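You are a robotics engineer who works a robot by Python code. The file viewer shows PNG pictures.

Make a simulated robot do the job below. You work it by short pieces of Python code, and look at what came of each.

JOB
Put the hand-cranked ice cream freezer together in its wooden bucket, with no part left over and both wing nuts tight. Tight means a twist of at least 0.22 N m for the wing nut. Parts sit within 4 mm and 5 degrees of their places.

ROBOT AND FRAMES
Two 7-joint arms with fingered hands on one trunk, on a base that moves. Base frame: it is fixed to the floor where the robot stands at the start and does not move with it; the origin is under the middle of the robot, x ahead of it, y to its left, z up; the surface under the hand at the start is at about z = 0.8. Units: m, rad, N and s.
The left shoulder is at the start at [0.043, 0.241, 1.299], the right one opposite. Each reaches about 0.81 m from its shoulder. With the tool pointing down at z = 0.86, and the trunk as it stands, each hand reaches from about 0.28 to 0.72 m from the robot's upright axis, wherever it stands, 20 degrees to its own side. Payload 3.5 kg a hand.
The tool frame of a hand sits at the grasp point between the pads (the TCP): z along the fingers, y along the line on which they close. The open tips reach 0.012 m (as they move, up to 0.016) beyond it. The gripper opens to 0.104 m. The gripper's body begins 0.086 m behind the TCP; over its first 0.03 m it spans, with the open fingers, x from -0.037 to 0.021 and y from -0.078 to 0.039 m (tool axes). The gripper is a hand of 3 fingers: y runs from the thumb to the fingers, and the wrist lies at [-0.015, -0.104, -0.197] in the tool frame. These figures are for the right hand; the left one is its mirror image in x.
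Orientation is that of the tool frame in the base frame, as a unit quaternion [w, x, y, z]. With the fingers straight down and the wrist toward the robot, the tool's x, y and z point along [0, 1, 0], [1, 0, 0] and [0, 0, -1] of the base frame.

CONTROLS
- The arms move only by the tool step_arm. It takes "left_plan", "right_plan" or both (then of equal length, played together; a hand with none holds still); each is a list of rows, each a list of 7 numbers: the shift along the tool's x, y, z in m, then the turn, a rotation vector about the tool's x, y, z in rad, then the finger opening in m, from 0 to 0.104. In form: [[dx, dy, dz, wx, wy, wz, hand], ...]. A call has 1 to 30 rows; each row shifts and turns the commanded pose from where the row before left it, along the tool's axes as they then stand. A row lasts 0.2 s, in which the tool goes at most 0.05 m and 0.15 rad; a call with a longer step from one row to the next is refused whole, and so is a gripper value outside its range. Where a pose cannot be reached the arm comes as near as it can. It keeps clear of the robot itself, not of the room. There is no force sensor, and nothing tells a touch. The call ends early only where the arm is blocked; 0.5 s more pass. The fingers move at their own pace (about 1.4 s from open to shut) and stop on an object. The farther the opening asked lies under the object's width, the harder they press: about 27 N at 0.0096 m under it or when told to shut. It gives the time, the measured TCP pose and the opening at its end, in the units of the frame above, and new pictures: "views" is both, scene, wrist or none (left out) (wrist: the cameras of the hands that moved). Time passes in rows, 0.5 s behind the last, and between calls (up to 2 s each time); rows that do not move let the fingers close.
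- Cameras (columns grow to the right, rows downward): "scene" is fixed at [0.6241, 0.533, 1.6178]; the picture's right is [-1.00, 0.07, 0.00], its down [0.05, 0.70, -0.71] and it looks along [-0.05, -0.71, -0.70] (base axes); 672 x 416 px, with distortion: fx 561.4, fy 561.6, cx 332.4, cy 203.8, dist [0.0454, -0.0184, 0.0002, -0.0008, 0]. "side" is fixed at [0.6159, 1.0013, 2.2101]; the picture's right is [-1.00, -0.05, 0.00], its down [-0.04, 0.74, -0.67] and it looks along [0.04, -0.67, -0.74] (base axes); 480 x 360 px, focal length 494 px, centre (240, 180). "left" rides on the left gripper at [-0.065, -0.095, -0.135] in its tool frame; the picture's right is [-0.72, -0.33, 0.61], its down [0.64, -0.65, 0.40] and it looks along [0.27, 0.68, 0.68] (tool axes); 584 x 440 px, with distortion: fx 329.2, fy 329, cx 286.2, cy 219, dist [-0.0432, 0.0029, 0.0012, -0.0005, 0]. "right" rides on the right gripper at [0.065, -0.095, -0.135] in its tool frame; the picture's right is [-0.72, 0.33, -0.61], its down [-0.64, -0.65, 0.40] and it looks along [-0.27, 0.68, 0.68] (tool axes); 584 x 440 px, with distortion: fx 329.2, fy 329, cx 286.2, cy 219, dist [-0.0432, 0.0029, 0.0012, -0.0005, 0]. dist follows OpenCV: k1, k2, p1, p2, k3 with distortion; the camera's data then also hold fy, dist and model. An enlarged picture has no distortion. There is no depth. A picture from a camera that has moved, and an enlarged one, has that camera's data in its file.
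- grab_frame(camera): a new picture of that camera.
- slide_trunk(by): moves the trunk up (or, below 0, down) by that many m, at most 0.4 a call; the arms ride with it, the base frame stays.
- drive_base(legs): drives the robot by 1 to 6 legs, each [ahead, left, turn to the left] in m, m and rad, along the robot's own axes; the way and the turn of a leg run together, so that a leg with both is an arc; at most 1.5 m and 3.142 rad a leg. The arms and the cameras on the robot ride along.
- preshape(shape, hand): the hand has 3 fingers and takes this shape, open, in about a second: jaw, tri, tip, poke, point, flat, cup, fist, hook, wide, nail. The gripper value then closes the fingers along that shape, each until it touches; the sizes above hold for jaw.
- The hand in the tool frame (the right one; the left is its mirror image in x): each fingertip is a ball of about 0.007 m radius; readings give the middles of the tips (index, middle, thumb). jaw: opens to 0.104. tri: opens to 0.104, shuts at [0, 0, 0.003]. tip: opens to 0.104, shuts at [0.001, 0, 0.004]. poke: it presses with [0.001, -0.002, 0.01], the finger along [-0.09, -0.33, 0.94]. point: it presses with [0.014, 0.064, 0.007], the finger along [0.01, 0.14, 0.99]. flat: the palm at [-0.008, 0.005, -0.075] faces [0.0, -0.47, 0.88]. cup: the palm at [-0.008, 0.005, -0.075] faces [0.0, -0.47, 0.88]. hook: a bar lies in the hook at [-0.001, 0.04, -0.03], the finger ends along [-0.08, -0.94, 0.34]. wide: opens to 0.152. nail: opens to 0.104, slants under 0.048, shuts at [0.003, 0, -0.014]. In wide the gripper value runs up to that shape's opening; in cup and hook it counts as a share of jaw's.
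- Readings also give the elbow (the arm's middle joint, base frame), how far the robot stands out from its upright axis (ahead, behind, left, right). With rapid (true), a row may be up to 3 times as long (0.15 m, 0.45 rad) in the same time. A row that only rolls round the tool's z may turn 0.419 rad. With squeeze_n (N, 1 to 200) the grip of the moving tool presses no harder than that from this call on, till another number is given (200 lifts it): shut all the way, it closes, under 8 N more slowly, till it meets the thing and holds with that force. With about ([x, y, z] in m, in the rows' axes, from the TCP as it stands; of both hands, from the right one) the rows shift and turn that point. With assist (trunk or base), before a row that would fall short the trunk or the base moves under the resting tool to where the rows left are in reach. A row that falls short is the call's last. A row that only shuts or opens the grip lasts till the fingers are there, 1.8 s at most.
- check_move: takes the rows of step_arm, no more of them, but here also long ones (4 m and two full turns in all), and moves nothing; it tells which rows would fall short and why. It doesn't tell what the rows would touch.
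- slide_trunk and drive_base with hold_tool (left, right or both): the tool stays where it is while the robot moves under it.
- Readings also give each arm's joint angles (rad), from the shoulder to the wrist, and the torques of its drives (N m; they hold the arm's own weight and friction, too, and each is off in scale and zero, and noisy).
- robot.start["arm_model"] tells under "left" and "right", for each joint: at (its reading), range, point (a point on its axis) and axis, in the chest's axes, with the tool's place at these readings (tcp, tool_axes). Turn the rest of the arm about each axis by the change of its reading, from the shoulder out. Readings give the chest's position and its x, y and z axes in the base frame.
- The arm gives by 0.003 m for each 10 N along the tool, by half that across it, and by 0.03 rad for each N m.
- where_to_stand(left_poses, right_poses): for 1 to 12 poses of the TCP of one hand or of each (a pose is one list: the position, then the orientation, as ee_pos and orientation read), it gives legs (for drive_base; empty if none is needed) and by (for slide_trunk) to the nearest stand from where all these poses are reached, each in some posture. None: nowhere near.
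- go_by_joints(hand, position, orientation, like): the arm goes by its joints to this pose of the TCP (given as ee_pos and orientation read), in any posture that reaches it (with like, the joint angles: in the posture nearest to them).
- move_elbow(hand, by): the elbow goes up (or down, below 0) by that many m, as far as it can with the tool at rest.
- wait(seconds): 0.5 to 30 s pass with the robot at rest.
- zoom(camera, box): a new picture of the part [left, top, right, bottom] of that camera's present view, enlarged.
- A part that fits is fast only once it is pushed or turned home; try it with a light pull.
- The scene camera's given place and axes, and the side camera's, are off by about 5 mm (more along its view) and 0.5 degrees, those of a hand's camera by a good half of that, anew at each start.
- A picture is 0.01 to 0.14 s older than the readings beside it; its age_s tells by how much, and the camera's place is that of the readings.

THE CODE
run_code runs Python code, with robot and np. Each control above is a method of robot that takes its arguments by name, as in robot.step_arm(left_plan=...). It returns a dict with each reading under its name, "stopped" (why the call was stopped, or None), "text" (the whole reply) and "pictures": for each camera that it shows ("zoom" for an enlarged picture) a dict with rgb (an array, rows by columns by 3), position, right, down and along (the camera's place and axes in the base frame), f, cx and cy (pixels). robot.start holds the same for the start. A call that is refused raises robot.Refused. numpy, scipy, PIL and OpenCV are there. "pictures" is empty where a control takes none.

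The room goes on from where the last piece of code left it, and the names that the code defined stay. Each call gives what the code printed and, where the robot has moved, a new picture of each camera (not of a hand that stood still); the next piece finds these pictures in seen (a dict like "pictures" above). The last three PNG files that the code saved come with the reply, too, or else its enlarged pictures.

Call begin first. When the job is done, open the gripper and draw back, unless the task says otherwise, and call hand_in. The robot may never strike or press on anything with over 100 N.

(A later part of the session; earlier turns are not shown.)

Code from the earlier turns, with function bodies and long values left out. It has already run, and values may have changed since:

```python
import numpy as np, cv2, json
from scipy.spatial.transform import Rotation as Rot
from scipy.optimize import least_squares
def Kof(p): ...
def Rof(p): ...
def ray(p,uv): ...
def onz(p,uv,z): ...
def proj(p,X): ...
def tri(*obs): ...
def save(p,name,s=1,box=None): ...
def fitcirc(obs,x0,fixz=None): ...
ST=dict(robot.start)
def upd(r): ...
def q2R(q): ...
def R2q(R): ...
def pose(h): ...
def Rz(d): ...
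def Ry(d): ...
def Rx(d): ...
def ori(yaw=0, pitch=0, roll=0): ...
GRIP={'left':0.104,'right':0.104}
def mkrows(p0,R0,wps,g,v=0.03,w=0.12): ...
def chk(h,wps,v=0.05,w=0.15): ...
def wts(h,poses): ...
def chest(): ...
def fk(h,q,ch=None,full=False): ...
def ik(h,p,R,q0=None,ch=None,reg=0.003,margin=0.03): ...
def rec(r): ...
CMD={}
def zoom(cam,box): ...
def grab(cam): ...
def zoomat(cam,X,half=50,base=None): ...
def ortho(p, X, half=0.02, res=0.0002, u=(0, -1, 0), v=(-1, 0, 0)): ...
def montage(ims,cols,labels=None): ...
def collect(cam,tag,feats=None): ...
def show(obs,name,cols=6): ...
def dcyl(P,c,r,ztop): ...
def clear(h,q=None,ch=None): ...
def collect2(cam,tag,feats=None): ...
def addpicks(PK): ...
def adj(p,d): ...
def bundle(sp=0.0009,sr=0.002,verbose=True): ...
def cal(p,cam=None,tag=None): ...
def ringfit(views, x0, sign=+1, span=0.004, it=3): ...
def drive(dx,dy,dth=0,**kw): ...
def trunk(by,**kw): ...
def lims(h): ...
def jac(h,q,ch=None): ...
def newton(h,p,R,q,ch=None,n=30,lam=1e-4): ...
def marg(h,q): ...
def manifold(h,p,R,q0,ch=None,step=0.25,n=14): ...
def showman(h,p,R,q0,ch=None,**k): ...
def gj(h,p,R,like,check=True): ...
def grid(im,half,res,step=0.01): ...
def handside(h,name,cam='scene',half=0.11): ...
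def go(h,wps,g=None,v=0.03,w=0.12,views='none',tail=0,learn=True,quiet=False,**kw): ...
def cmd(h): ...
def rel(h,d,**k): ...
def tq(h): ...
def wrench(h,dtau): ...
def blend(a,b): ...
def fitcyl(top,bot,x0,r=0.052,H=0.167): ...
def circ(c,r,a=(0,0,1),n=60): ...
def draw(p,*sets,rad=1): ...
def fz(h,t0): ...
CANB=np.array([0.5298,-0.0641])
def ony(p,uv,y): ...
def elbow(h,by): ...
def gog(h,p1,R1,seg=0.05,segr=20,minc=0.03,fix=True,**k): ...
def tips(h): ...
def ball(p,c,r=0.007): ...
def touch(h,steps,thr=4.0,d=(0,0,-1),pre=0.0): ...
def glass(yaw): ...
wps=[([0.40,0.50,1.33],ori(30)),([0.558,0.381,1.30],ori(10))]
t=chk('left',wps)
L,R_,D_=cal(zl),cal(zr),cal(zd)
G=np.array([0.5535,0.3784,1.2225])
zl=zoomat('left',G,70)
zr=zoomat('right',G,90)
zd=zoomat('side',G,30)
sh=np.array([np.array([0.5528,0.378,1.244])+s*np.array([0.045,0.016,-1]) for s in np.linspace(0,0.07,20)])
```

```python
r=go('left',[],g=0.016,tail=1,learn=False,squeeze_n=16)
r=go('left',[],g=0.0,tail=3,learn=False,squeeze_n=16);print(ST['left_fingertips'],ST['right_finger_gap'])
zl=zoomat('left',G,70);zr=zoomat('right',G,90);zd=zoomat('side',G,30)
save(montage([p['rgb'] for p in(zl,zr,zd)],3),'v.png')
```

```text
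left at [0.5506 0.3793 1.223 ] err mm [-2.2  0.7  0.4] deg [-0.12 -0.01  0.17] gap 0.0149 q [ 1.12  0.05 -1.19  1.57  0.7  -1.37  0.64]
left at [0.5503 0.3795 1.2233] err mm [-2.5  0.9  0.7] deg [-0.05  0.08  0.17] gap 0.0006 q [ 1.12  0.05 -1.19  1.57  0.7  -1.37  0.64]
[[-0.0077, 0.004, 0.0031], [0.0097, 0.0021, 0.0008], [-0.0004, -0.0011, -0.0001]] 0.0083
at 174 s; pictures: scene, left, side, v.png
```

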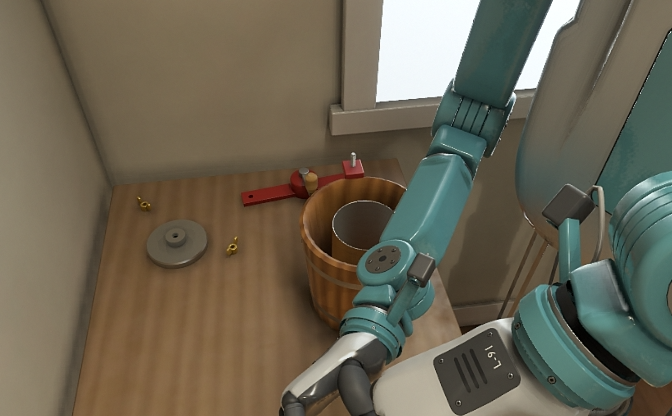

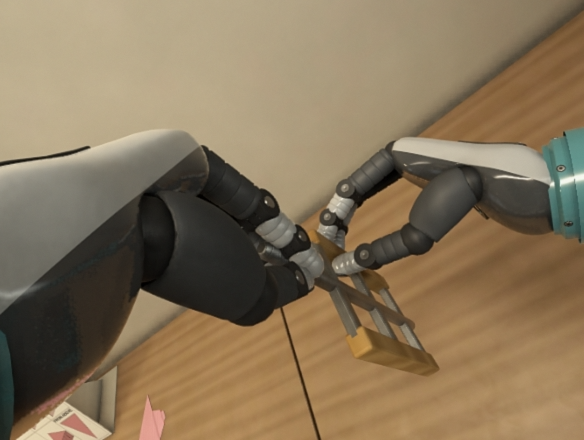

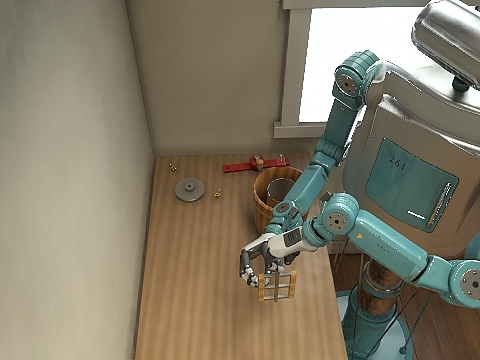

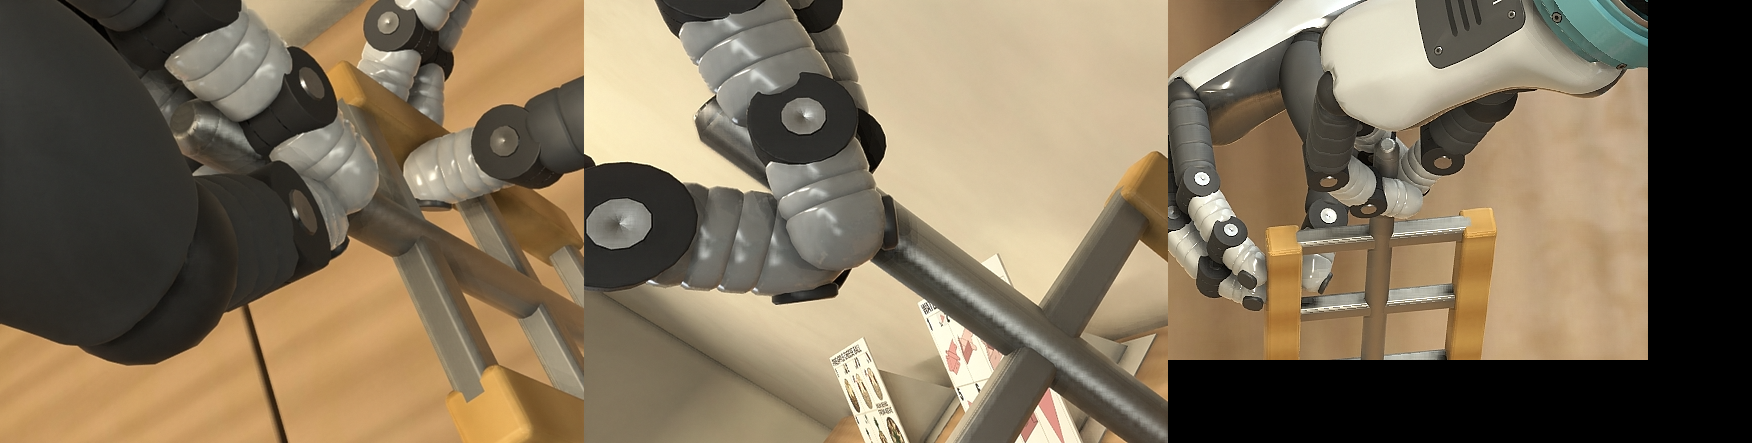

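```python
b0=zoomat('right',G,90)
r=go('right',[],g=0.0,tail=1,learn=False,squeeze_n=24);print(ST['right_fingertips'])
ims=[b0['rgb']]
for g in(0.005,0.010):
    r=go('left',[],g=g,tail=2,learn=False);print(ST['left_fingertips'],ST['right_finger_gap'],ST['right_fingertips'])
    ims.append(zoomat('right',G,90)['rgb'])
save(montage(ims,3),'v.png')
```

```text
right at [0.5995 0.3801 1.1501] err mm [-0.5  0.1  0.1] deg [-0.7   0.05 -0.24] gap 0.0077 q [-0.14  0.15 -0.19  1.73  2.2  -0.02 -0.52]
[[0.0082, 0.0108, 0.004], [-0.0092, 0.01, 0.0032], [0.0009, -0.013, 0.0029]]
left at [0.5507 0.3776 1.2245] err mm [-2.1 -1.   1.9] deg [-0.03 -0.08  0.08] gap 0.0062 q [ 1.12  0.05 -1.19  1.57  0.7  -1.37  0.64]
[[-0.0081, 0.0092, 0.0036], [0.0087, 0.0094, 0.0037], [0.0001, -0.0113, 0.0028]] 0.0067 [[0.0088, 0.0094, 0.0041], [-0.0078, 0.0086, 0.0029], [0.0009, -0.013, 0.0029]]
left at [0.5505 0.3774 1.2249] err mm [-2.3 -1.2  2.3] deg [-0.11 -0.17  0.08] gap 0.0109 q [ 1.12  0.05 -1.19  1.57  0.7  -1.37  0.64]
[[-0.0094, 0.0121, 0.0046], [0.0088, 0.0134, 0.0036], [0.0004, -0.0118, 0.0025]] 0.0066 [[0.0087, 0.0112, 0.0033], [-0.0078, 0.0086, 0.0029], [0.0024, -0.0131, 0.0035]]
at 176 s; pictures: scene, left, side, v.png
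```

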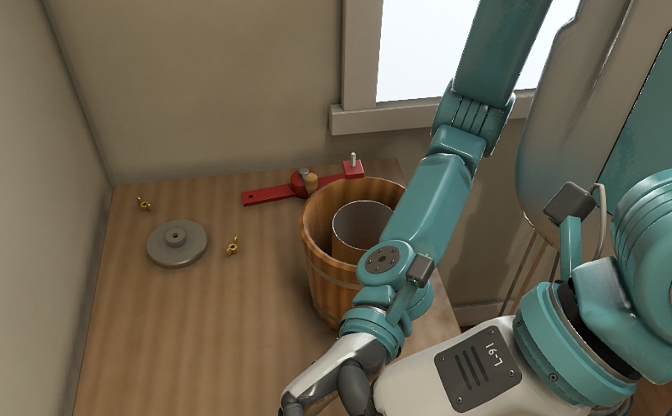

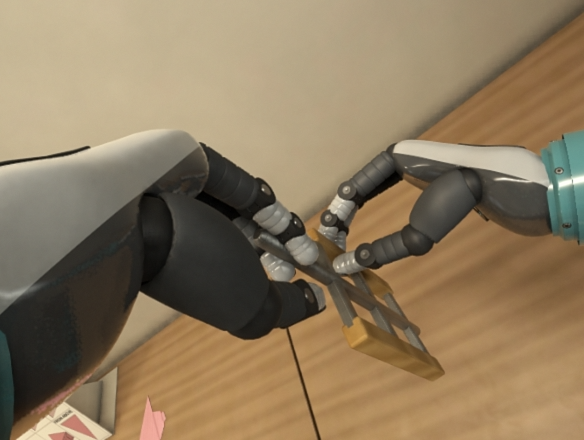

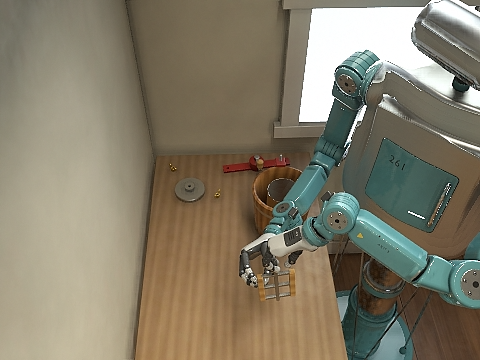

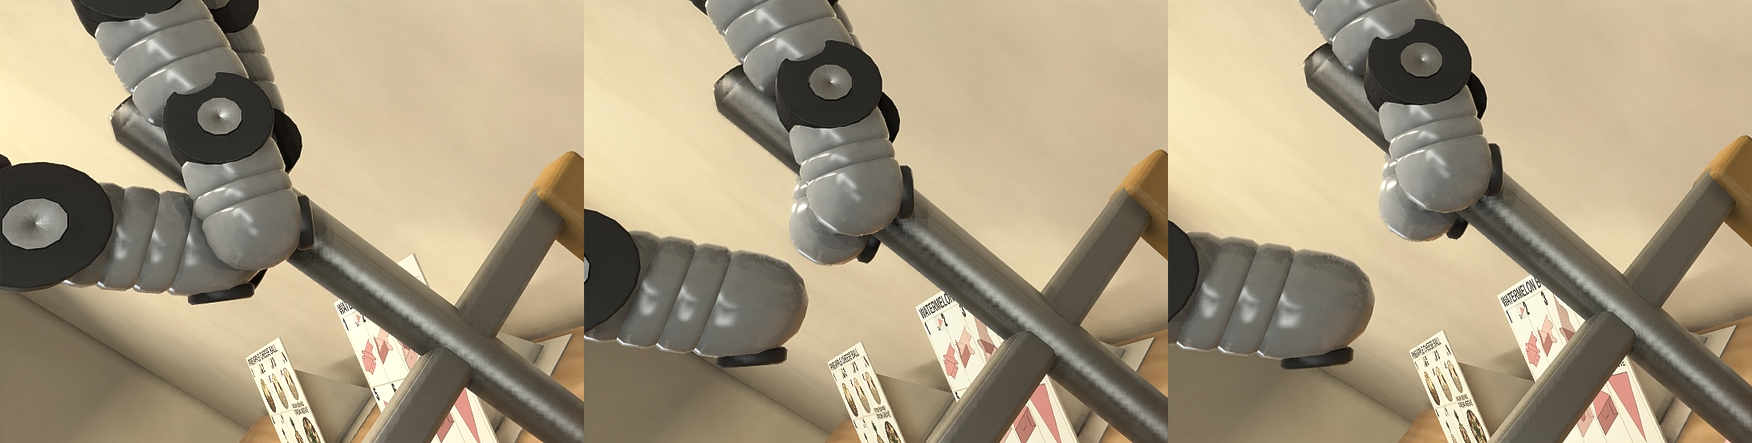

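```python
r=go('left',[],g=0.0,tail=3,learn=False,squeeze_n=8);print(ST['left_fingertips'])
l0=grab('left')
r=go('right',[],g=0.022,tail=3,learn=False);print(ST['right_fingertips'])
l1=grab('left');zr=grab('right');zd=zoomat('side',[0.558,0.381,1.19],42)
save(montage([blend(l0,l1),zr['rgb'],zd['rgb']],3),'v.png')
```

```text
left at [0.5505 0.3796 1.2232] err mm [-2.3  1.   0.6] deg [-0.12 -0.01  0.17] gap 0.0 q [ 1.12  0.05 -1.19  1.57  0.7  -1.37  0.64]
[[-0.0086, 0.0032, 0.0035], [0.0088, 0.004, 0.0031], [0.0007, -0.0028, 0.0024]]
right at [0.5985 0.3804 1.1503] err mm [-1.5  0.4  0.3] deg [-0.6   0.29 -0.36] gap 0.0235 q [-0.14  0.15 -0.19  1.73  2.2  -0.02 -0.52]
[[0.0094, 0.0179, 0.0039], [-0.0092, 0.018, 0.0026], [0.0002, -0.0191, 0.0033]]
at 179 s; pictures: scene, right, left, side, v.png
```

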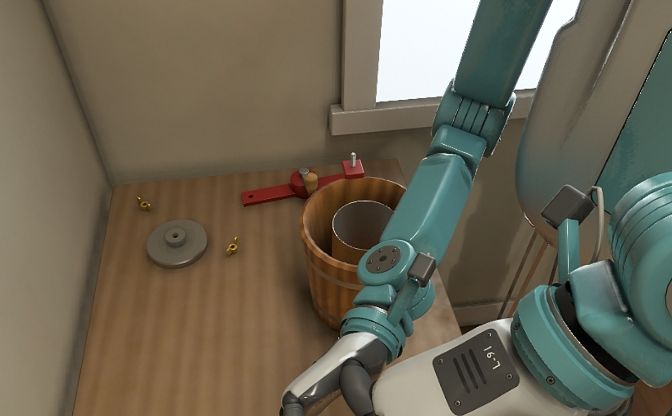

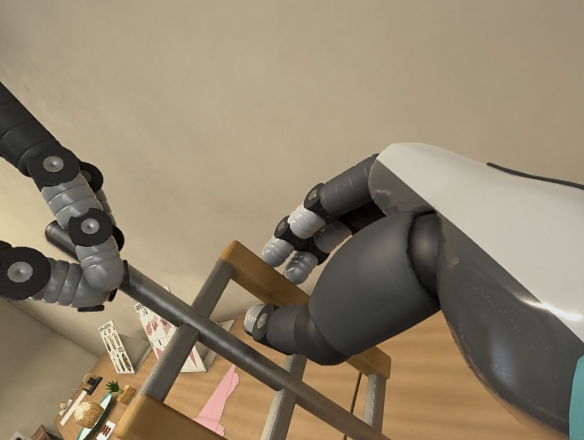

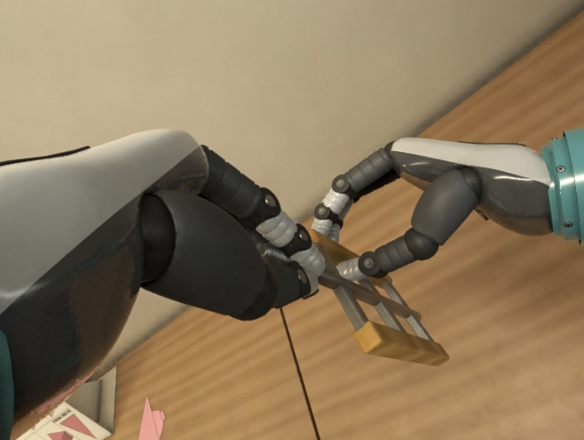

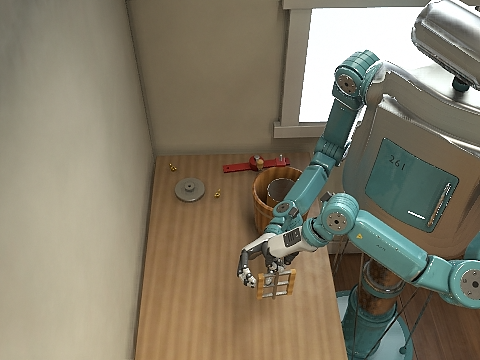

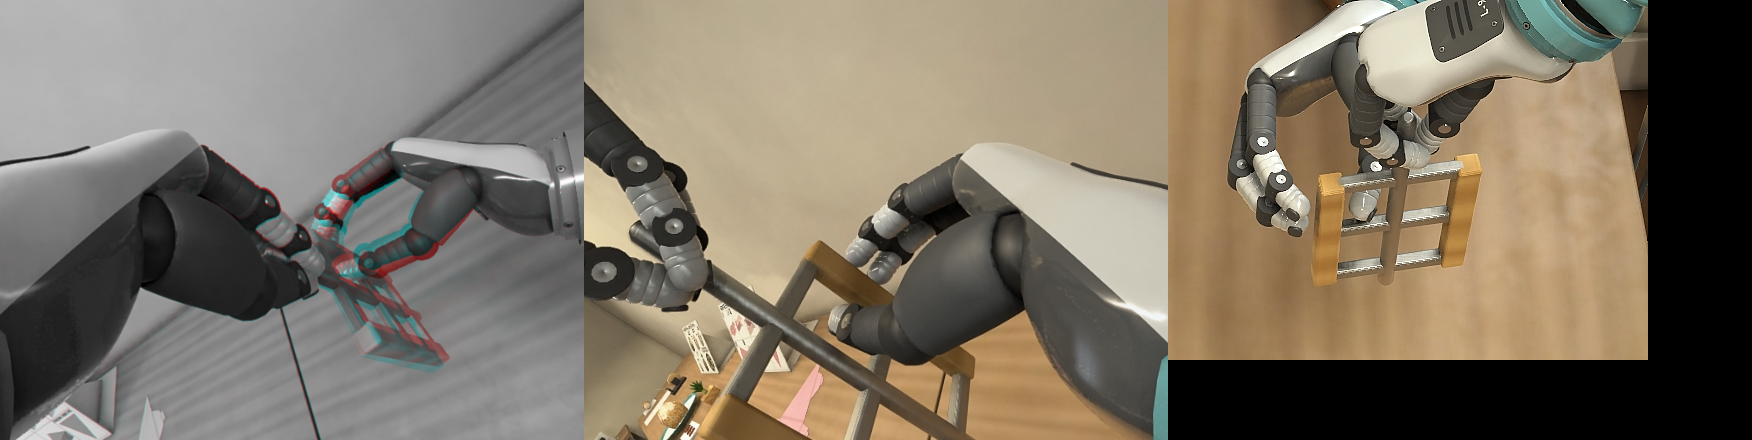

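```python
p,R=cmd('right')
r=go('right',[(p-R[:,2]*0.03,R)],v=0.01,learn=False)
r=go('right',[(p-R[:,2]*0.08+np.array([0.04,0,0.0]),R)],v=0.02,learn=False);print(clear('right'))
zl=zoomat('left',[0.555,0.37,1.12],90);zr=grab('right');zd=zoomat('side',[0.558,0.381,1.17],42)
save(montage([zl['rgb'],zr['rgb'],zd['rgb']],3),'v.png');print(ST['left_fingertips'])
```

```text
right at [0.6048 0.3526 1.1484] err mm [-0.4  2.1 -1.6] deg [-0.49  0.3  -0.24] gap 0.0235 q [-0.21  0.19 -0.14  1.77  2.21 -0.06 -0.49]
right at [0.6546 0.3022 1.1476] err mm [ 0.7  1.  -2.4] deg [-0.49  0.3  -0.24] gap 0.0235 q [-0.24  0.3  -0.02  1.75  2.32 -0.17 -0.46]
{'bucket': (0.056, 'wrist'), 'wallR': (0.257, 'elbow'), 'wallB': (0.28, 'hand'), 'table': (0.275, 'wrist')}
[[-0.0094, 0.0037, 0.0027], [0.0089, 0.0029, 0.0046], [0.0007, -0.0028, 0.0024]]
at 181 s; pictures: scene, right, side, v.png
```

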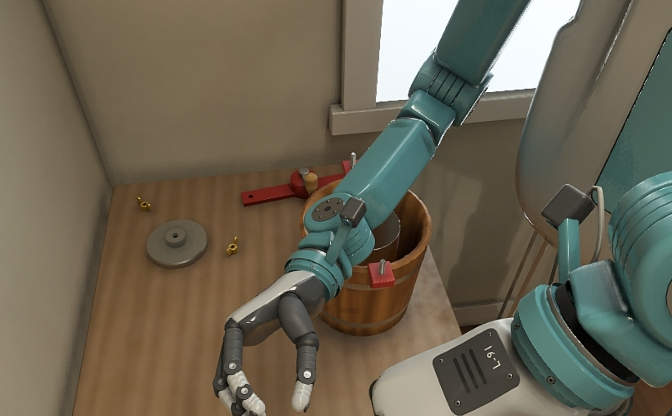

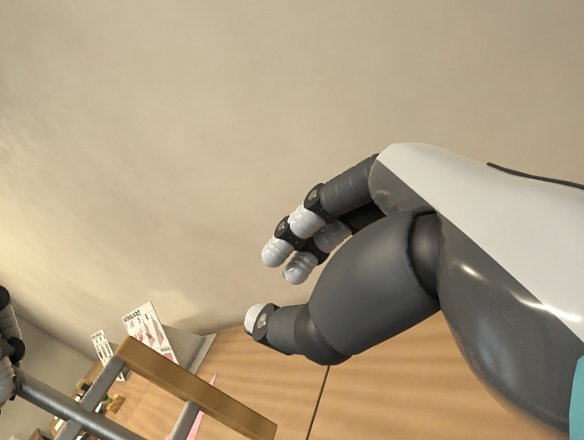

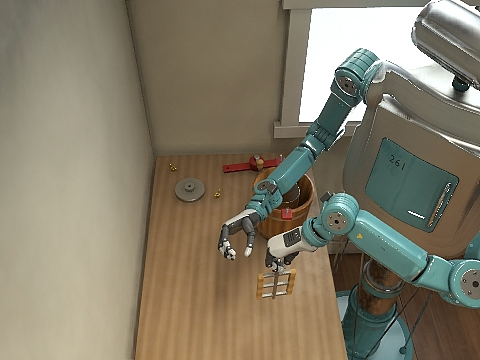

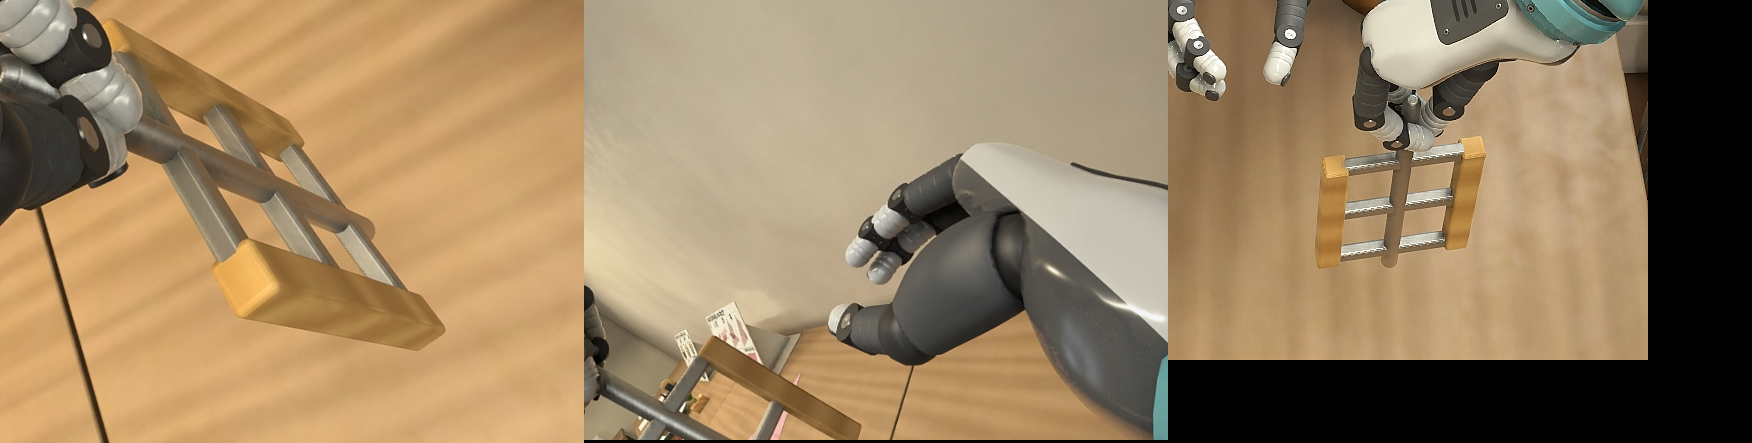

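```python
CMD['right']=None
ok=gog('right',[0.74,0.18,1.20],Rot.from_rotvec(0.5*Rot.from_matrix(ori(50)@glass(100).T).as_rotvec()).as_matrix()@glass(100),seg=0.1,segr=30,v=0.04,w=0.14)
if ok: ok=gog('right',[0.80,0.03,1.18],ori(50),seg=0.1,segr=30,v=0.04,w=0.14)
if ok:
    drive(-0.035,0.07,hold_tool='right')
    ok=gog('right',[0.77,-0.15,1.18],ori(15),seg=0.1,segr=30,v=0.04,w=0.14)
if ok:
    drive(0,0,-20,hold_tool='right');print(ST['right_joint angles'],ST['right_elbow'])
```

```text
right at [0.7415 0.1792 1.1999] err mm [ 1.5 -0.8 -0.1] deg [ 0.45 -0.2  -0.03] gap 0.0235 q [-1.18  1.48  0.64  1.95  2.46  0.02 -0.22]
{'bucket': (0.264, 'wrist'), 'wallR': (0.137, 'elbow'), 'wallB': (0.189, 'hand'), 'table': (0.42, 'hand')} elbow [0.6043, -0.2356, 1.4479]
  >> ['right hand out of reach, approached as far as the arm can: row 1 (row 1: joint 1 at its end (1 is at the shoulder); short by 0.018 m and 0.105 rad)']
right at [0.7407 0.1784 1.1978] err mm [-29.6  73.5   7.8] deg [20.2  11.31 -7.77] gap 0.0235 q [-1.18  1.47  0.64  1.95  2.46  0.02 -0.23]
bad {'bucket': (0.263, 'wrist'), 'wallR': (0.136, 'elbow'), 'wallB': (0.19, 'hand'), 'table': (0.419, 'hand')}
at 184 s; pictures: scene, right, side
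```

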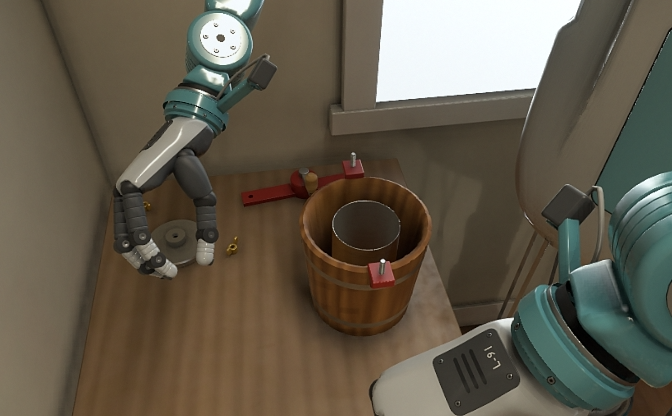

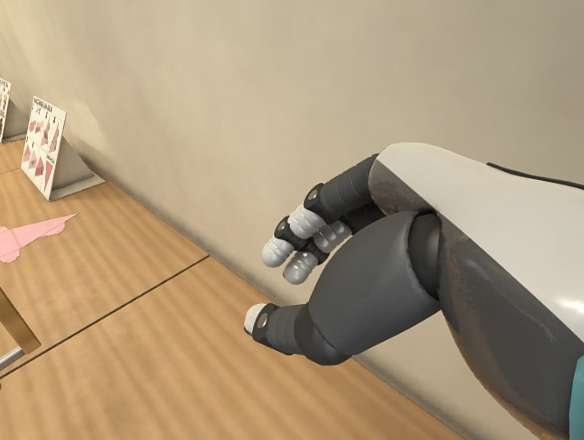

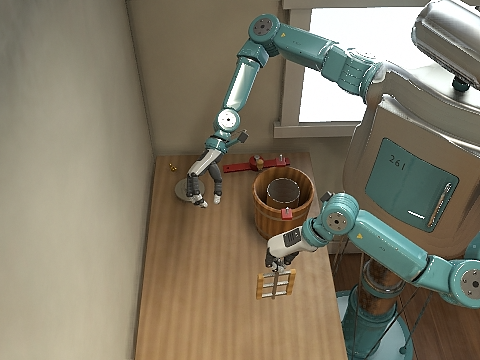

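```python
showman('right',[0.80,0.03,1.18],ori(40),[0.8,1.2,-0.8,1.6,1.3,-1.0,0],step=0.35,n=4)
gj('right',[0.80,0.03,1.18],ori(40),[0.6,1.1,-0.7,1.6,1.3,-1.0,0])
```

```text
[-0.15  2.07 -0.67  1.98  0.42 -0.18  1.67] (0.5, 2) elb [ 0.61 -0.18  1.59] wall 0.188 bucket (0.281, 'hand')
[-0.08  2.03 -0.69  1.98  0.64 -0.21  1.42] (0.54, 4) elb [ 0.61 -0.19  1.59] wall 0.177 bucket (0.281, 'hand')
[ 0.03  1.97 -0.74  1.98  0.83 -0.26  1.17] (0.54, 4) elb [ 0.6  -0.21  1.57] wall 0.163 bucket (0.281, 'hand')
[ 0.2   1.91 -0.84  1.98  0.97 -0.33  0.97] (0.54, 4) elb [ 0.6  -0.22  1.55] wall 0.147 bucket (0.281, 'hand')
[ 0.43  1.86 -0.99  1.98  1.04 -0.41  0.83] (0.54, 4) elb [ 0.59 -0.24  1.53] wall 0.134 bucket (0.281, 'hand')
[ 0.69  1.82 -1.19  1.98  1.08 -0.48  0.74] (0.54, 4) elb [ 0.59 -0.25  1.52] wall 0.124 bucket (0.281, 'hand')
[ 0.96  1.8  -1.4   1.98  1.09 -0.55  0.67] (0.54, 4) elb [ 0.58 -0.25  1.5 ] wall 0.117 bucket (0.281, 'hand')
[ 1.22  1.8  -1.61  1.98  1.1  -0.6   0.62] (0.54, 4) elb [ 0.58 -0.26  1.48] wall 0.112 bucket (0.281, 'hand')
[ 1.49  1.81 -1.82  1.98  1.1  -0.66  0.57] (0.54, 4) elb [ 0.57 -0.26  1.47] wall 0.108 bucket (0.281, 'hand')
target q [ 0.26  1.89 -0.88  1.98  0.99 -0.35  0.92] 7.285441466580165e-07 (0.54, 4) {'bucket': (0.251, 'hand'), 'wallR': (0.136, 'elbow'), 'wallB': (0.162, 'hand'), 'table': (0.411, 'hand')}
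[[0.741 0.178 1.198]
 [0.713 0.194 1.188]
 [0.701 0.191 1.178]
 [0.706 0.171 1.168]
 [0.729 0.136 1.164]
 [0.763 0.088 1.168]
 [0.8   0.03  1.18 ]]
at 184 s; pictures: none, as the robot has not moved
```

```python
like=[0.7,0.8,-0.6,1.5,0.8,-1.1,0.5]
gj('right',[0.82,0.21,1.16],ori(50),like)
q1,e=newton('right',np.array([0.82,0.21,1.16]),ori(50),like)
def chestat(x,y,th,dz=0):
    c,C=chest();x0,y0,t0=ST['robot x, y, heading'];Rr=Rz(th-np.degrees(t0))
    return np.array([x,y,dz])+Rr@(c-np.array([x0,y0,0])),Rr@C
ch=chestat(0.14,0.17,10);print(fk('right',q1,ch)[0],clear('right',q1,ch),fk('left',ST['left_joint angles'],ch)[0])
```

```text
target q [ 0.53  1.08 -0.53  1.66  0.93 -1.03  0.37] 5.083510543807781e-06 (0.86, 4) {'bucket': (0.245, 'elbow'), 'wallR': (0.13, 'elbow'), 'wallB': (0.124, 'hand'), 'table': (0.393, 'hand')}
[[0.741 0.178 1.198]
 [0.742 0.171 1.198]
 [0.742 0.167 1.185]
 [0.747 0.169 1.165]
 [0.76  0.178 1.148]
 [0.784 0.193 1.143]
 [0.82  0.21  1.16 ]]
[ 0.7052 -0.1594  1.16  ] {'bucket': (0.216, 'hand'), 'wallR': (0.088, 'elbow'), 'wallB': (0.277, 'hand'), 'table': (0.415, 'hand')} [0.6065 0.1429 1.2225]
at 184 s; pictures: none, as the robot has not moved
```

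```python
gj('right',[0.82,0.21,1.16],ori(50),like,check=False)
x,y,th=ST['robot x, y, heading']
drive(0.14-x,0.17-y,-40)
trunk(-0.09,hold_tool='both');print(clear('right'),ST['left_fingertips'])
print(chk('left',[([0.58,0.05,1.24],ori(-40)),([*CANB,1.24],ori(-45)),([*CANB,0.99],ori(-45))]))
```

```text
target q [ 0.53  1.08 -0.53  1.66  0.93 -1.03  0.37] 5.083510543807781e-06 (0.86, 4) {'bucket': (0.245, 'elbow'), 'wallR': (0.13, 'elbow'), 'wallB': (0.124, 'hand'), 'table': (0.393, 'hand')}
[[0.741 0.178 1.198]
 [0.742 0.171 1.198]
 [0.742 0.167 1.185]
 [0.747 0.169 1.165]
 [0.76  0.178 1.148]
 [0.784 0.193 1.143]
 [0.82  0.21  1.16 ]]
right [0.8208, 0.2096, 1.1587] [0.517, 1.072, -0.515, 1.653, 0.934, -1.037, 0.36] [0.6359, -0.1281, 1.3491]
base [0.1394, 0.1686, 0.182] R [0.7078, -0.1535, 1.1596] L [0.6062, 0.1473, 1.2227] {'bucket': (0.217, 'hand'), 'wallR': (0.09, 'elbow'), 'wallB': (0.273, 'hand'), 'table': (0.415, 'hand')}
chest [0.1517, 0.1718, 1.3826] [0.9832, 0.1804, -0.0296] [-0.476, 0.278] R [0.7082, -0.1551, 1.1606] L [0.6067, 0.1456, 1.2229] [0.556, 0.24, 0.304, 0.582]
{'bucket': (0.217, 'hand'), 'wallR': (0.08, 'elbow'), 'wallB': (0.274, 'hand'), 'table': (0.41, 'elbow')} [[-0.0092, 0.0025, 0.0033], [0.0097, 0.0033, 0.0036], [-0.0003, -0.0014, 0.0013]]
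left hand would fall short: row 2, 3 (row 2: joint 2 at its end (1 is at the shoulder); short by 0.028 m and 0.017 rad; no clear posture reaches the last pose from here; it does with the base -0.071 m ahead and -0.071 to the left; it does with the tool turned by [-0.192, -0.192, 0.0] rad about the base axes; with assist the robot looks for a place from which the rows are in reach)
left fingertips at the last pose, as now bent (base frame): [[0.524, -0.07, 0.987], [0.538, -0.059, 0.986], [0.528, -0.061, 0.988]]
at 193 s; pictures: scene, right, left, side
```

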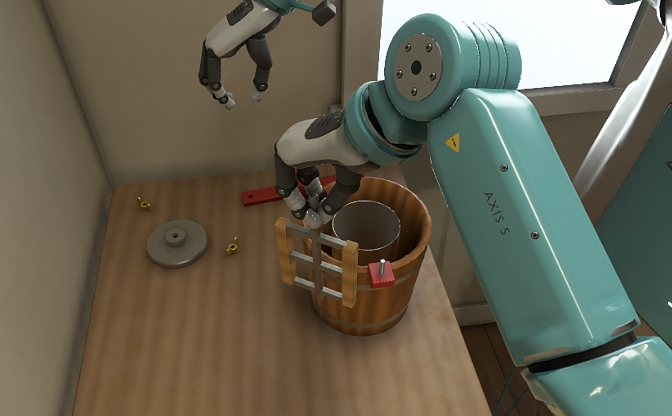

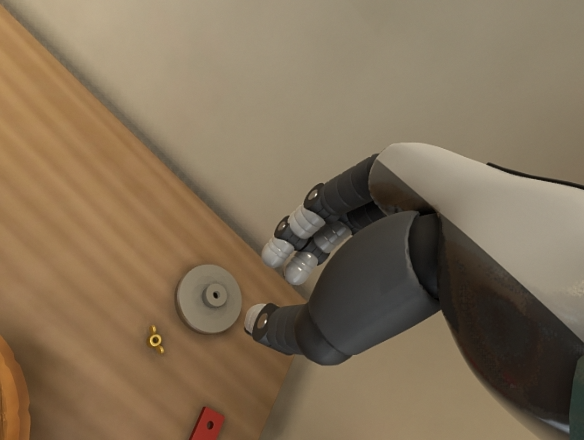

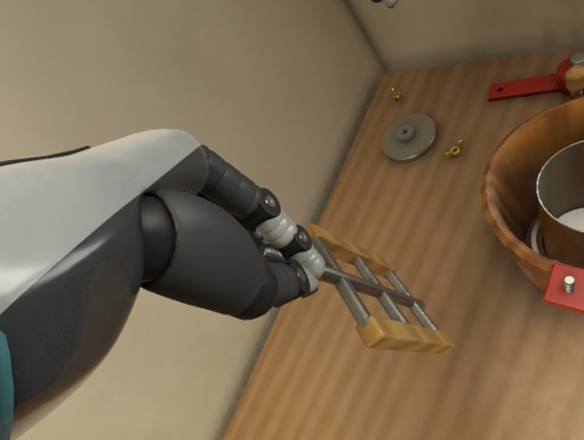

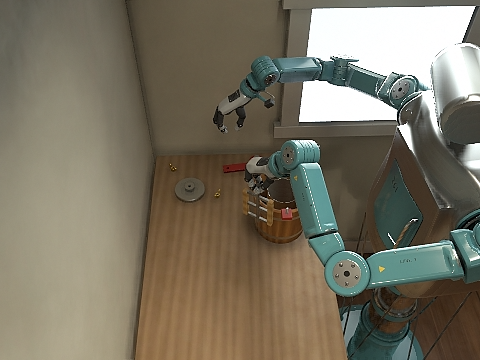

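```python
def best(h,p,R,q0,ch):
    M=manifold(h,p,R,q0,ch,step=0.3,n=6)
    if not M: return None
    ms=[marg(h,q) for q in M];i=int(np.argmax([m[0] for m in ms]));return M[i].round(2),ms[i]
for st in[(0.12,0.16,-10),(0.12,0.14,-5),(0.10,0.12,-5),(0.12,0.17,-15)]:
    ch=chestat(*st);print(st)
    for z in(1.235,0.99):
        print('  ',best('left',[*CANB,z],ori(-45),ST['left_joint angles'],ch))
    q,e=newton('right',*pose('right'),ST['right_joint angles'],ch);print('   R',q.round(2),e<1e-3,clear('right',q,ch)['wallR'])
zl=zoomat('left',[0.606,0.14,1.12],75);zs=zoomat('scene',[0.606,0.14,1.14],65);zd=zoomat('side',[0.606,0.14,1.14],36)
save(montage([zl['rgb'],zs['rgb'],zd['rgb']],3),'v.png')
```

```text
(0.12, 0.16, -10)
   (array([ 1.75, -0.04, -1.57,  1.5 ,  1.18, -1.21,  1.03]), (0.36, 2))
   (array([ 1.06, -0.08, -1.55,  1.28,  0.53, -1.04,  0.93]), (0.32, 2))
   R [ 1.13  0.45 -0.73  1.21  0.86 -1.29  0.09] True (0.149, 'elbow')
(0.12, 0.14, -5)
   (array([ 1.76, -0.08, -1.57,  1.49,  1.2 , -1.17,  0.98]), (0.32, 2))
   (array([ 1.06, -0.11, -1.57,  1.27,  0.55, -1.01,  0.87]), (0.29, 2))
   R [ 1.06  0.57 -0.7   1.37  0.85 -1.33  0.2 ] True (0.12, 'elbow')
(0.1, 0.12, -5)
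   (array([ 1.75, -0.01, -1.57,  1.51,  1.21, -1.16,  0.93]), (0.39, 2))
   (array([ 1.06, -0.05, -1.54,  1.28,  0.58, -0.99,  0.82]), (0.35, 2))
   R [ 1.11  0.48 -0.73  1.27  0.81 -1.31  0.19] True (0.122, 'elbow')
(0.12, 0.17, -15)
   (array([ 1.74,  0.03, -1.57,  1.55,  1.15, -1.25,  1.09]), (0.43, 2))
   (array([ 1.05, -0.01, -1.53,  1.33,  0.5 , -1.08,  0.99]), (0.39, 2))
   R [ 1.21  0.32 -0.77  1.03  0.88 -1.24 -0.01] True (0.175, 'elbow')
at 193 s; pictures: none, as the robot has not moved
```

View /workdir/runs/start0/v.png

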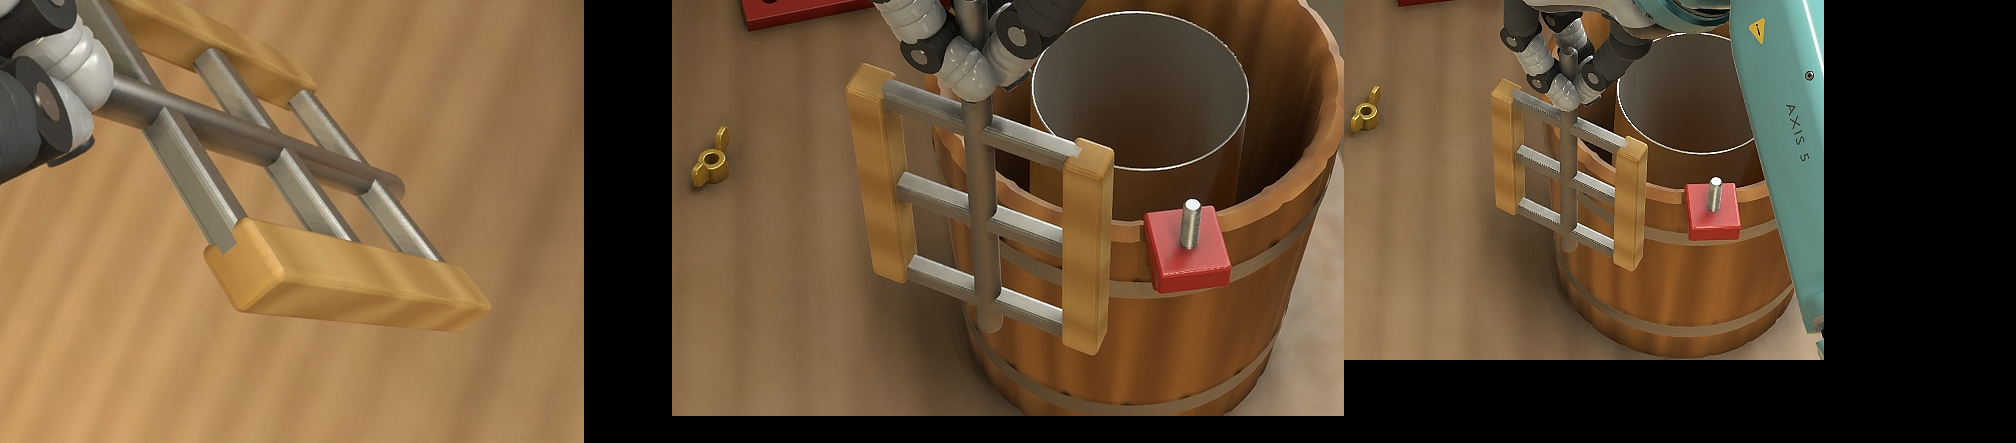

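```python
def fitpose(obs,p0,R0,w=None):
    # obs: (picture, uv, model point)
    rs=[(ray(p,uv),np.array(m,float)) for p,uv,m in obs]
    def res(x):
        R=Rot.from_rotvec(x[3:]).as_matrix()@R0;out=[]
        for (o,v),m in rs:
            d=x[:3]+R@m-o;out.extend(d-v*(d@v))
        return out
    s=least_squares(res,np.r_[p0,0,0,0],x_scale=[.001]*3+[.01]*3)
    return s.x[:3],Rot.from_rotvec(s.x[3:]).as_matrix()@R0,np.linalg.norm(s.fun.reshape(-1,3),axis=1).round(4)
L,S_,D_=cal(zl),cal(zs),cal(zd)
# dasher frame: origin tip, y across (toward the fingers), z down the shaft
P,R=pose('left')
obs=[(L,(245,266),(0,-0.039,0.063)),(S_,(417,161),(0,-0.039,0.063)),(S_,(200,80),(0,0.039,0.063)),(D_,(1633-1344,147),(0,-0.039,0.063)),(D_,(1503-1344,89),(0,0.039,0.063)),
(L,(398,185),(0,0,0.198)),(S_,(318,323),(0,0,0.198)),(D_,(225,244),(0,0,0.198)),(L,(475,317),(0,-0.0458,0.182)),(D_,(1569-1344,53),(0,0,0))]
dp,dR,rs=fitpose(obs,P+[0,0,0.02],R);print(dp,dR[:,2],rs,np.degrees(np.arccos(-dR[2,2])))
print('in tool: tip',R.T@(dp-P),'axis',R.T@dR[:,2],'across',R.T@dR[:,1])
DH=(R.T@(dp-P),R.T@dR)
def dasherpts(dp,dR):
    s=np.linspace(0,0.2,30)[:,None]*[0,0,1]
    b=np.array([[v,u,w] for u in(-0.0458,0.0458) for v in(-0.005,0.005) for w in np.linspace(0.063,0.182,12)])
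    return dp+s@dR.T,dp+b@dR.T
save(montage([draw(p,*dasherpts(dp,dR)) for p in(L,S_,D_)],3),'m.png')
```

```text
[0.615  0.1436 1.2462] [-0.0201 -0.1229 -0.9922] [0.001  0.0013 0.0008 0.0013 0.0017 0.0012 0.0016 0.0009 0.0022 0.0004] 7.153647296516448
in tool: tip [ 0.0022  0.0083 -0.0233] axis [-0.1145  0.0414  0.9926] across [ 0.0304  0.9988 -0.0382]
at 193 s; pictures: none, as the robot has not moved
```

```python
x,y,th=ST['robot x, y, heading']
drive(0.12-x,0.16-y,-10-np.degrees(th),hold_tool='both')
def handfor(tip,yaw,DH):
    Rd=ori(yaw);R=Rd@DH[1].T;return np.array(tip)-R@DH[0],R
wps=[handfor([0.60,0.10,1.26],-35,DH),handfor([*CANB,1.26],-45,DH),handfor([*CANB,1.21],-45,DH)]
t=chk('left',wps+[handfor([*CANB,1.015],-45,DH)]);print(t)
if 'every row is in reach' in t:
    r=go('left',wps,v=0.025,w=0.08);print(clear('left'),ST['left_elbow'])
X=[*CANB,1.08]
zl=zoomat('left',X,85);zs=zoomat('scene',X,65);zd=zoomat('side',X,38)
P,R=pose('left');dp,dR=P+R@DH[0],R@DH[1]
save(montage([draw(p,*dasherpts(dp,dR),circ([*CANB,0.9803],0.0524)) for p in map(cal,(zl,zs,zd))],2),'m.png')
```

```text
base [0.12, 0.1572, -0.183] R [0.7038, -0.1611, 1.1586] L [0.6057, 0.1415, 1.2234] {'bucket': (0.214, 'hand'), 'wallR': (0.148, 'elbow'), 'wallB': (0.278, 'hand'), 'table': (0.396, 'elbow')}
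every row is in reach
left fingertips at the last pose, as now bent (base frame): [[0.519, -0.065, 0.987], [0.534, -0.054, 0.988], [0.523, -0.056, 0.99]]
left at [ 0.523  -0.0577  1.1877] err mm [-0.8 -0.6  0.7] deg [-0.25 -0.15  0.12] gap 0.0 q [ 1.55 -0.08 -1.5   1.52  0.95 -1.38  0.96]
{'bucket': (0.226, 'hand'), 'wallR': (0.356, 'hand'), 'wallB': (0.41, 'elbow'), 'table': (0.443, 'hand')} [0.4824, 0.2858, 1.3731]
at 200 s; pictures: scene, right, left, side, m.png
```

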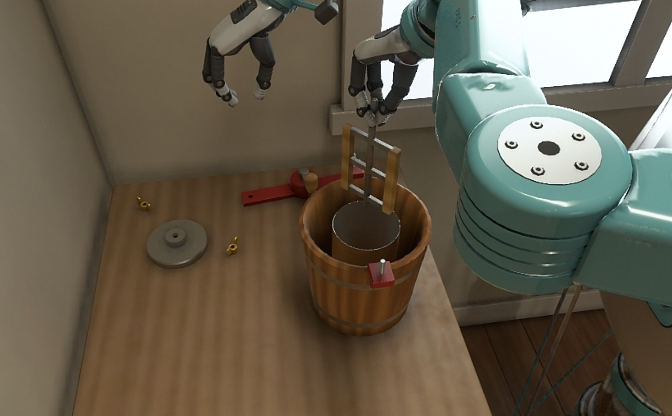

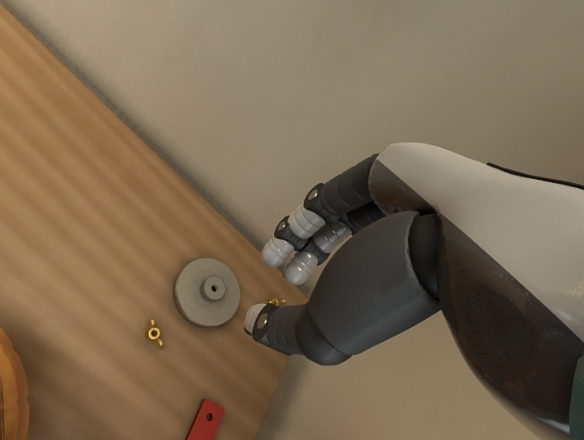

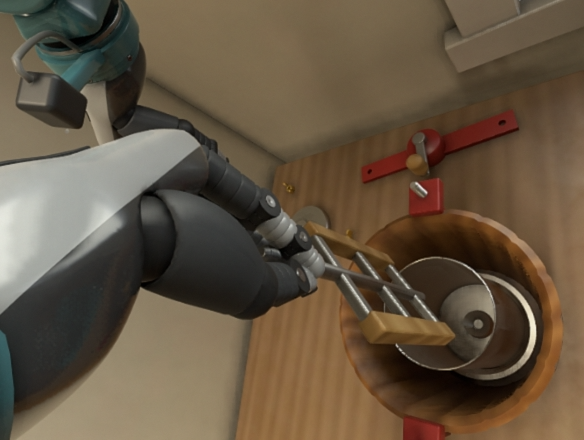

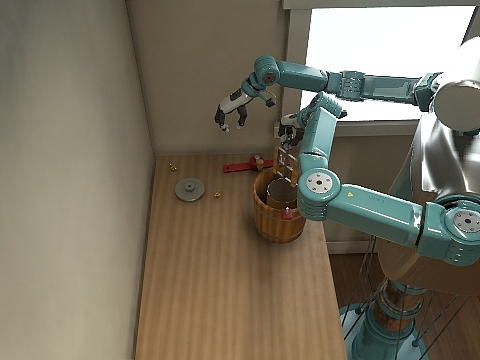

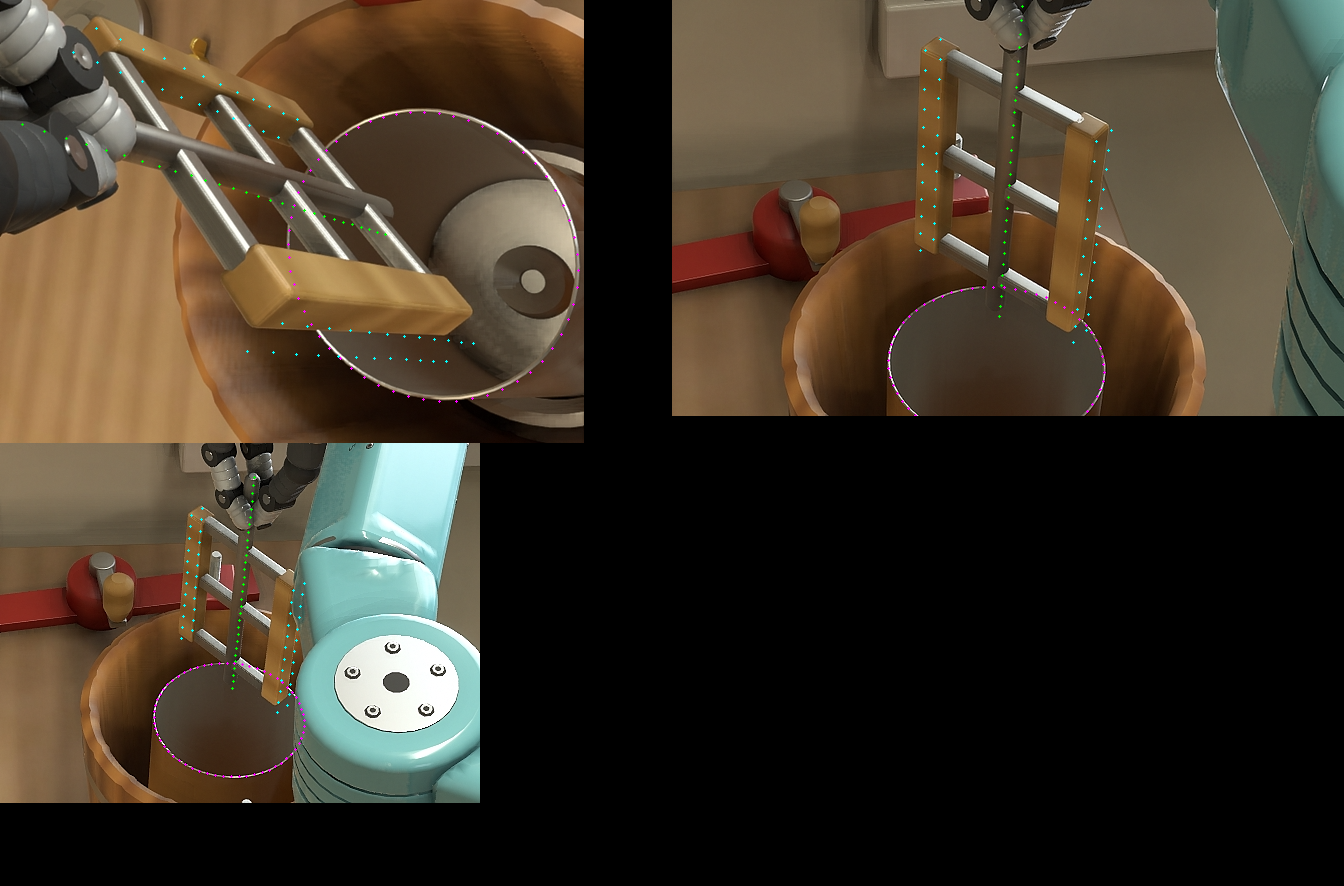

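```python
L,S_,D_=map(cal,(zl,zs,zd))
obs=[(L,(253,286),(0,-0.039,0.063)),(S_,(1087-672,125),(0,-0.039,0.063)),(S_,(937-672,47),(0,0.039,0.063)),(D_,(199,514-443),(0,0.039,0.063)),
(L,(385,208),(0,0,0.198)),(S_,(994-672,305),(0,0,0.198)),(L,(460,323),(0,-0.0458,0.182)),(D_,(253,477-443),(0,0,0)),(S_,(1060-672,327),(0,-0.039,0.182))]
dp,dR,rs=fitpose(obs[:-1],dp,dR);print(dp,dR[:,2],rs,'bottom',dp+dR[:,2]*0.2,'can',CANB)
P,R=pose('left');print('in tool: tip',R.T@(dp-P),'axis',R.T@dR[:,2]);DH=(R.T@(dp-P),R.T@dR)
save(montage([draw(p,*dasherpts(dp,dR),circ([*CANB,0.9803],0.0524)) for p in (L,S_,D_)],2),'m.png')
```

```text
[ 0.5304 -0.0667  1.209 ] [ 0.0038 -0.0352 -0.9994] [0.0003 0.0004 0.001  0.0008 0.0012 0.0007 0.0007 0.001 ] bottom [ 0.5312 -0.0738  1.0092] can [ 0.5298 -0.0641]
in tool: tip [ 0.0016  0.0109 -0.0217] axis [-0.1347  0.0645  0.9888]
at 200 s; pictures: m.png
```

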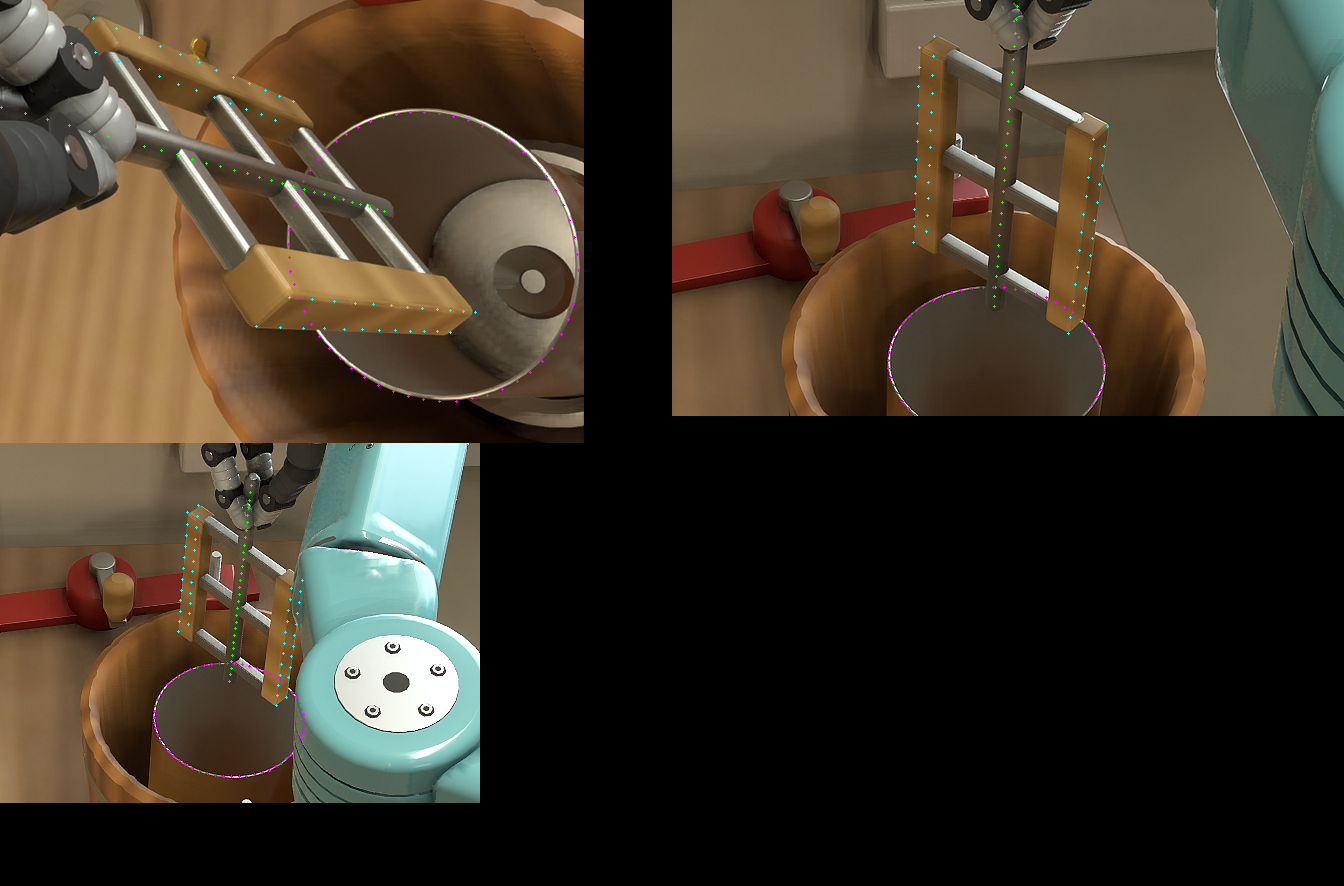

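```python
wps=[handfor([*CANB,1.19],-45,DH)]
r=go('left',wps,v=0.01,w=0.03)
t0=tq('left')
r=go('left',[handfor([*CANB,1.152],-45,DH)],v=0.01);print(fz('left',t0))
X=[*CANB,1.03]
zl=zoomat('left',X,85);zs=zoomat('scene',X,65)
P,R=pose('left');dp,dR=P+R@DH[0],R@DH[1]
save(montage([draw(p,*dasherpts(dp,dR),circ([*CANB,0.9803],0.0524)) for p in map(cal,(zl,zs))],2),'m.png')
```

```text
left at [ 0.5251 -0.0547  1.1697] err mm [ 2.5 -0.6  0.7] deg [-0.15  0.02  0.07] gap 0.0 q [ 1.52 -0.08 -1.53  1.5   0.95 -1.36  0.92]
left at [ 0.5212 -0.0535  1.1291] err mm [-1.4  0.6 -1.9] deg [0.46 0.   0.19] gap 0.0 q [ 1.47 -0.08 -1.59  1.49  0.9  -1.31  0.95]
[ 1.0536 -0.3133 -0.913 ]
at 202 s; pictures: scene, left, side, m.png
```

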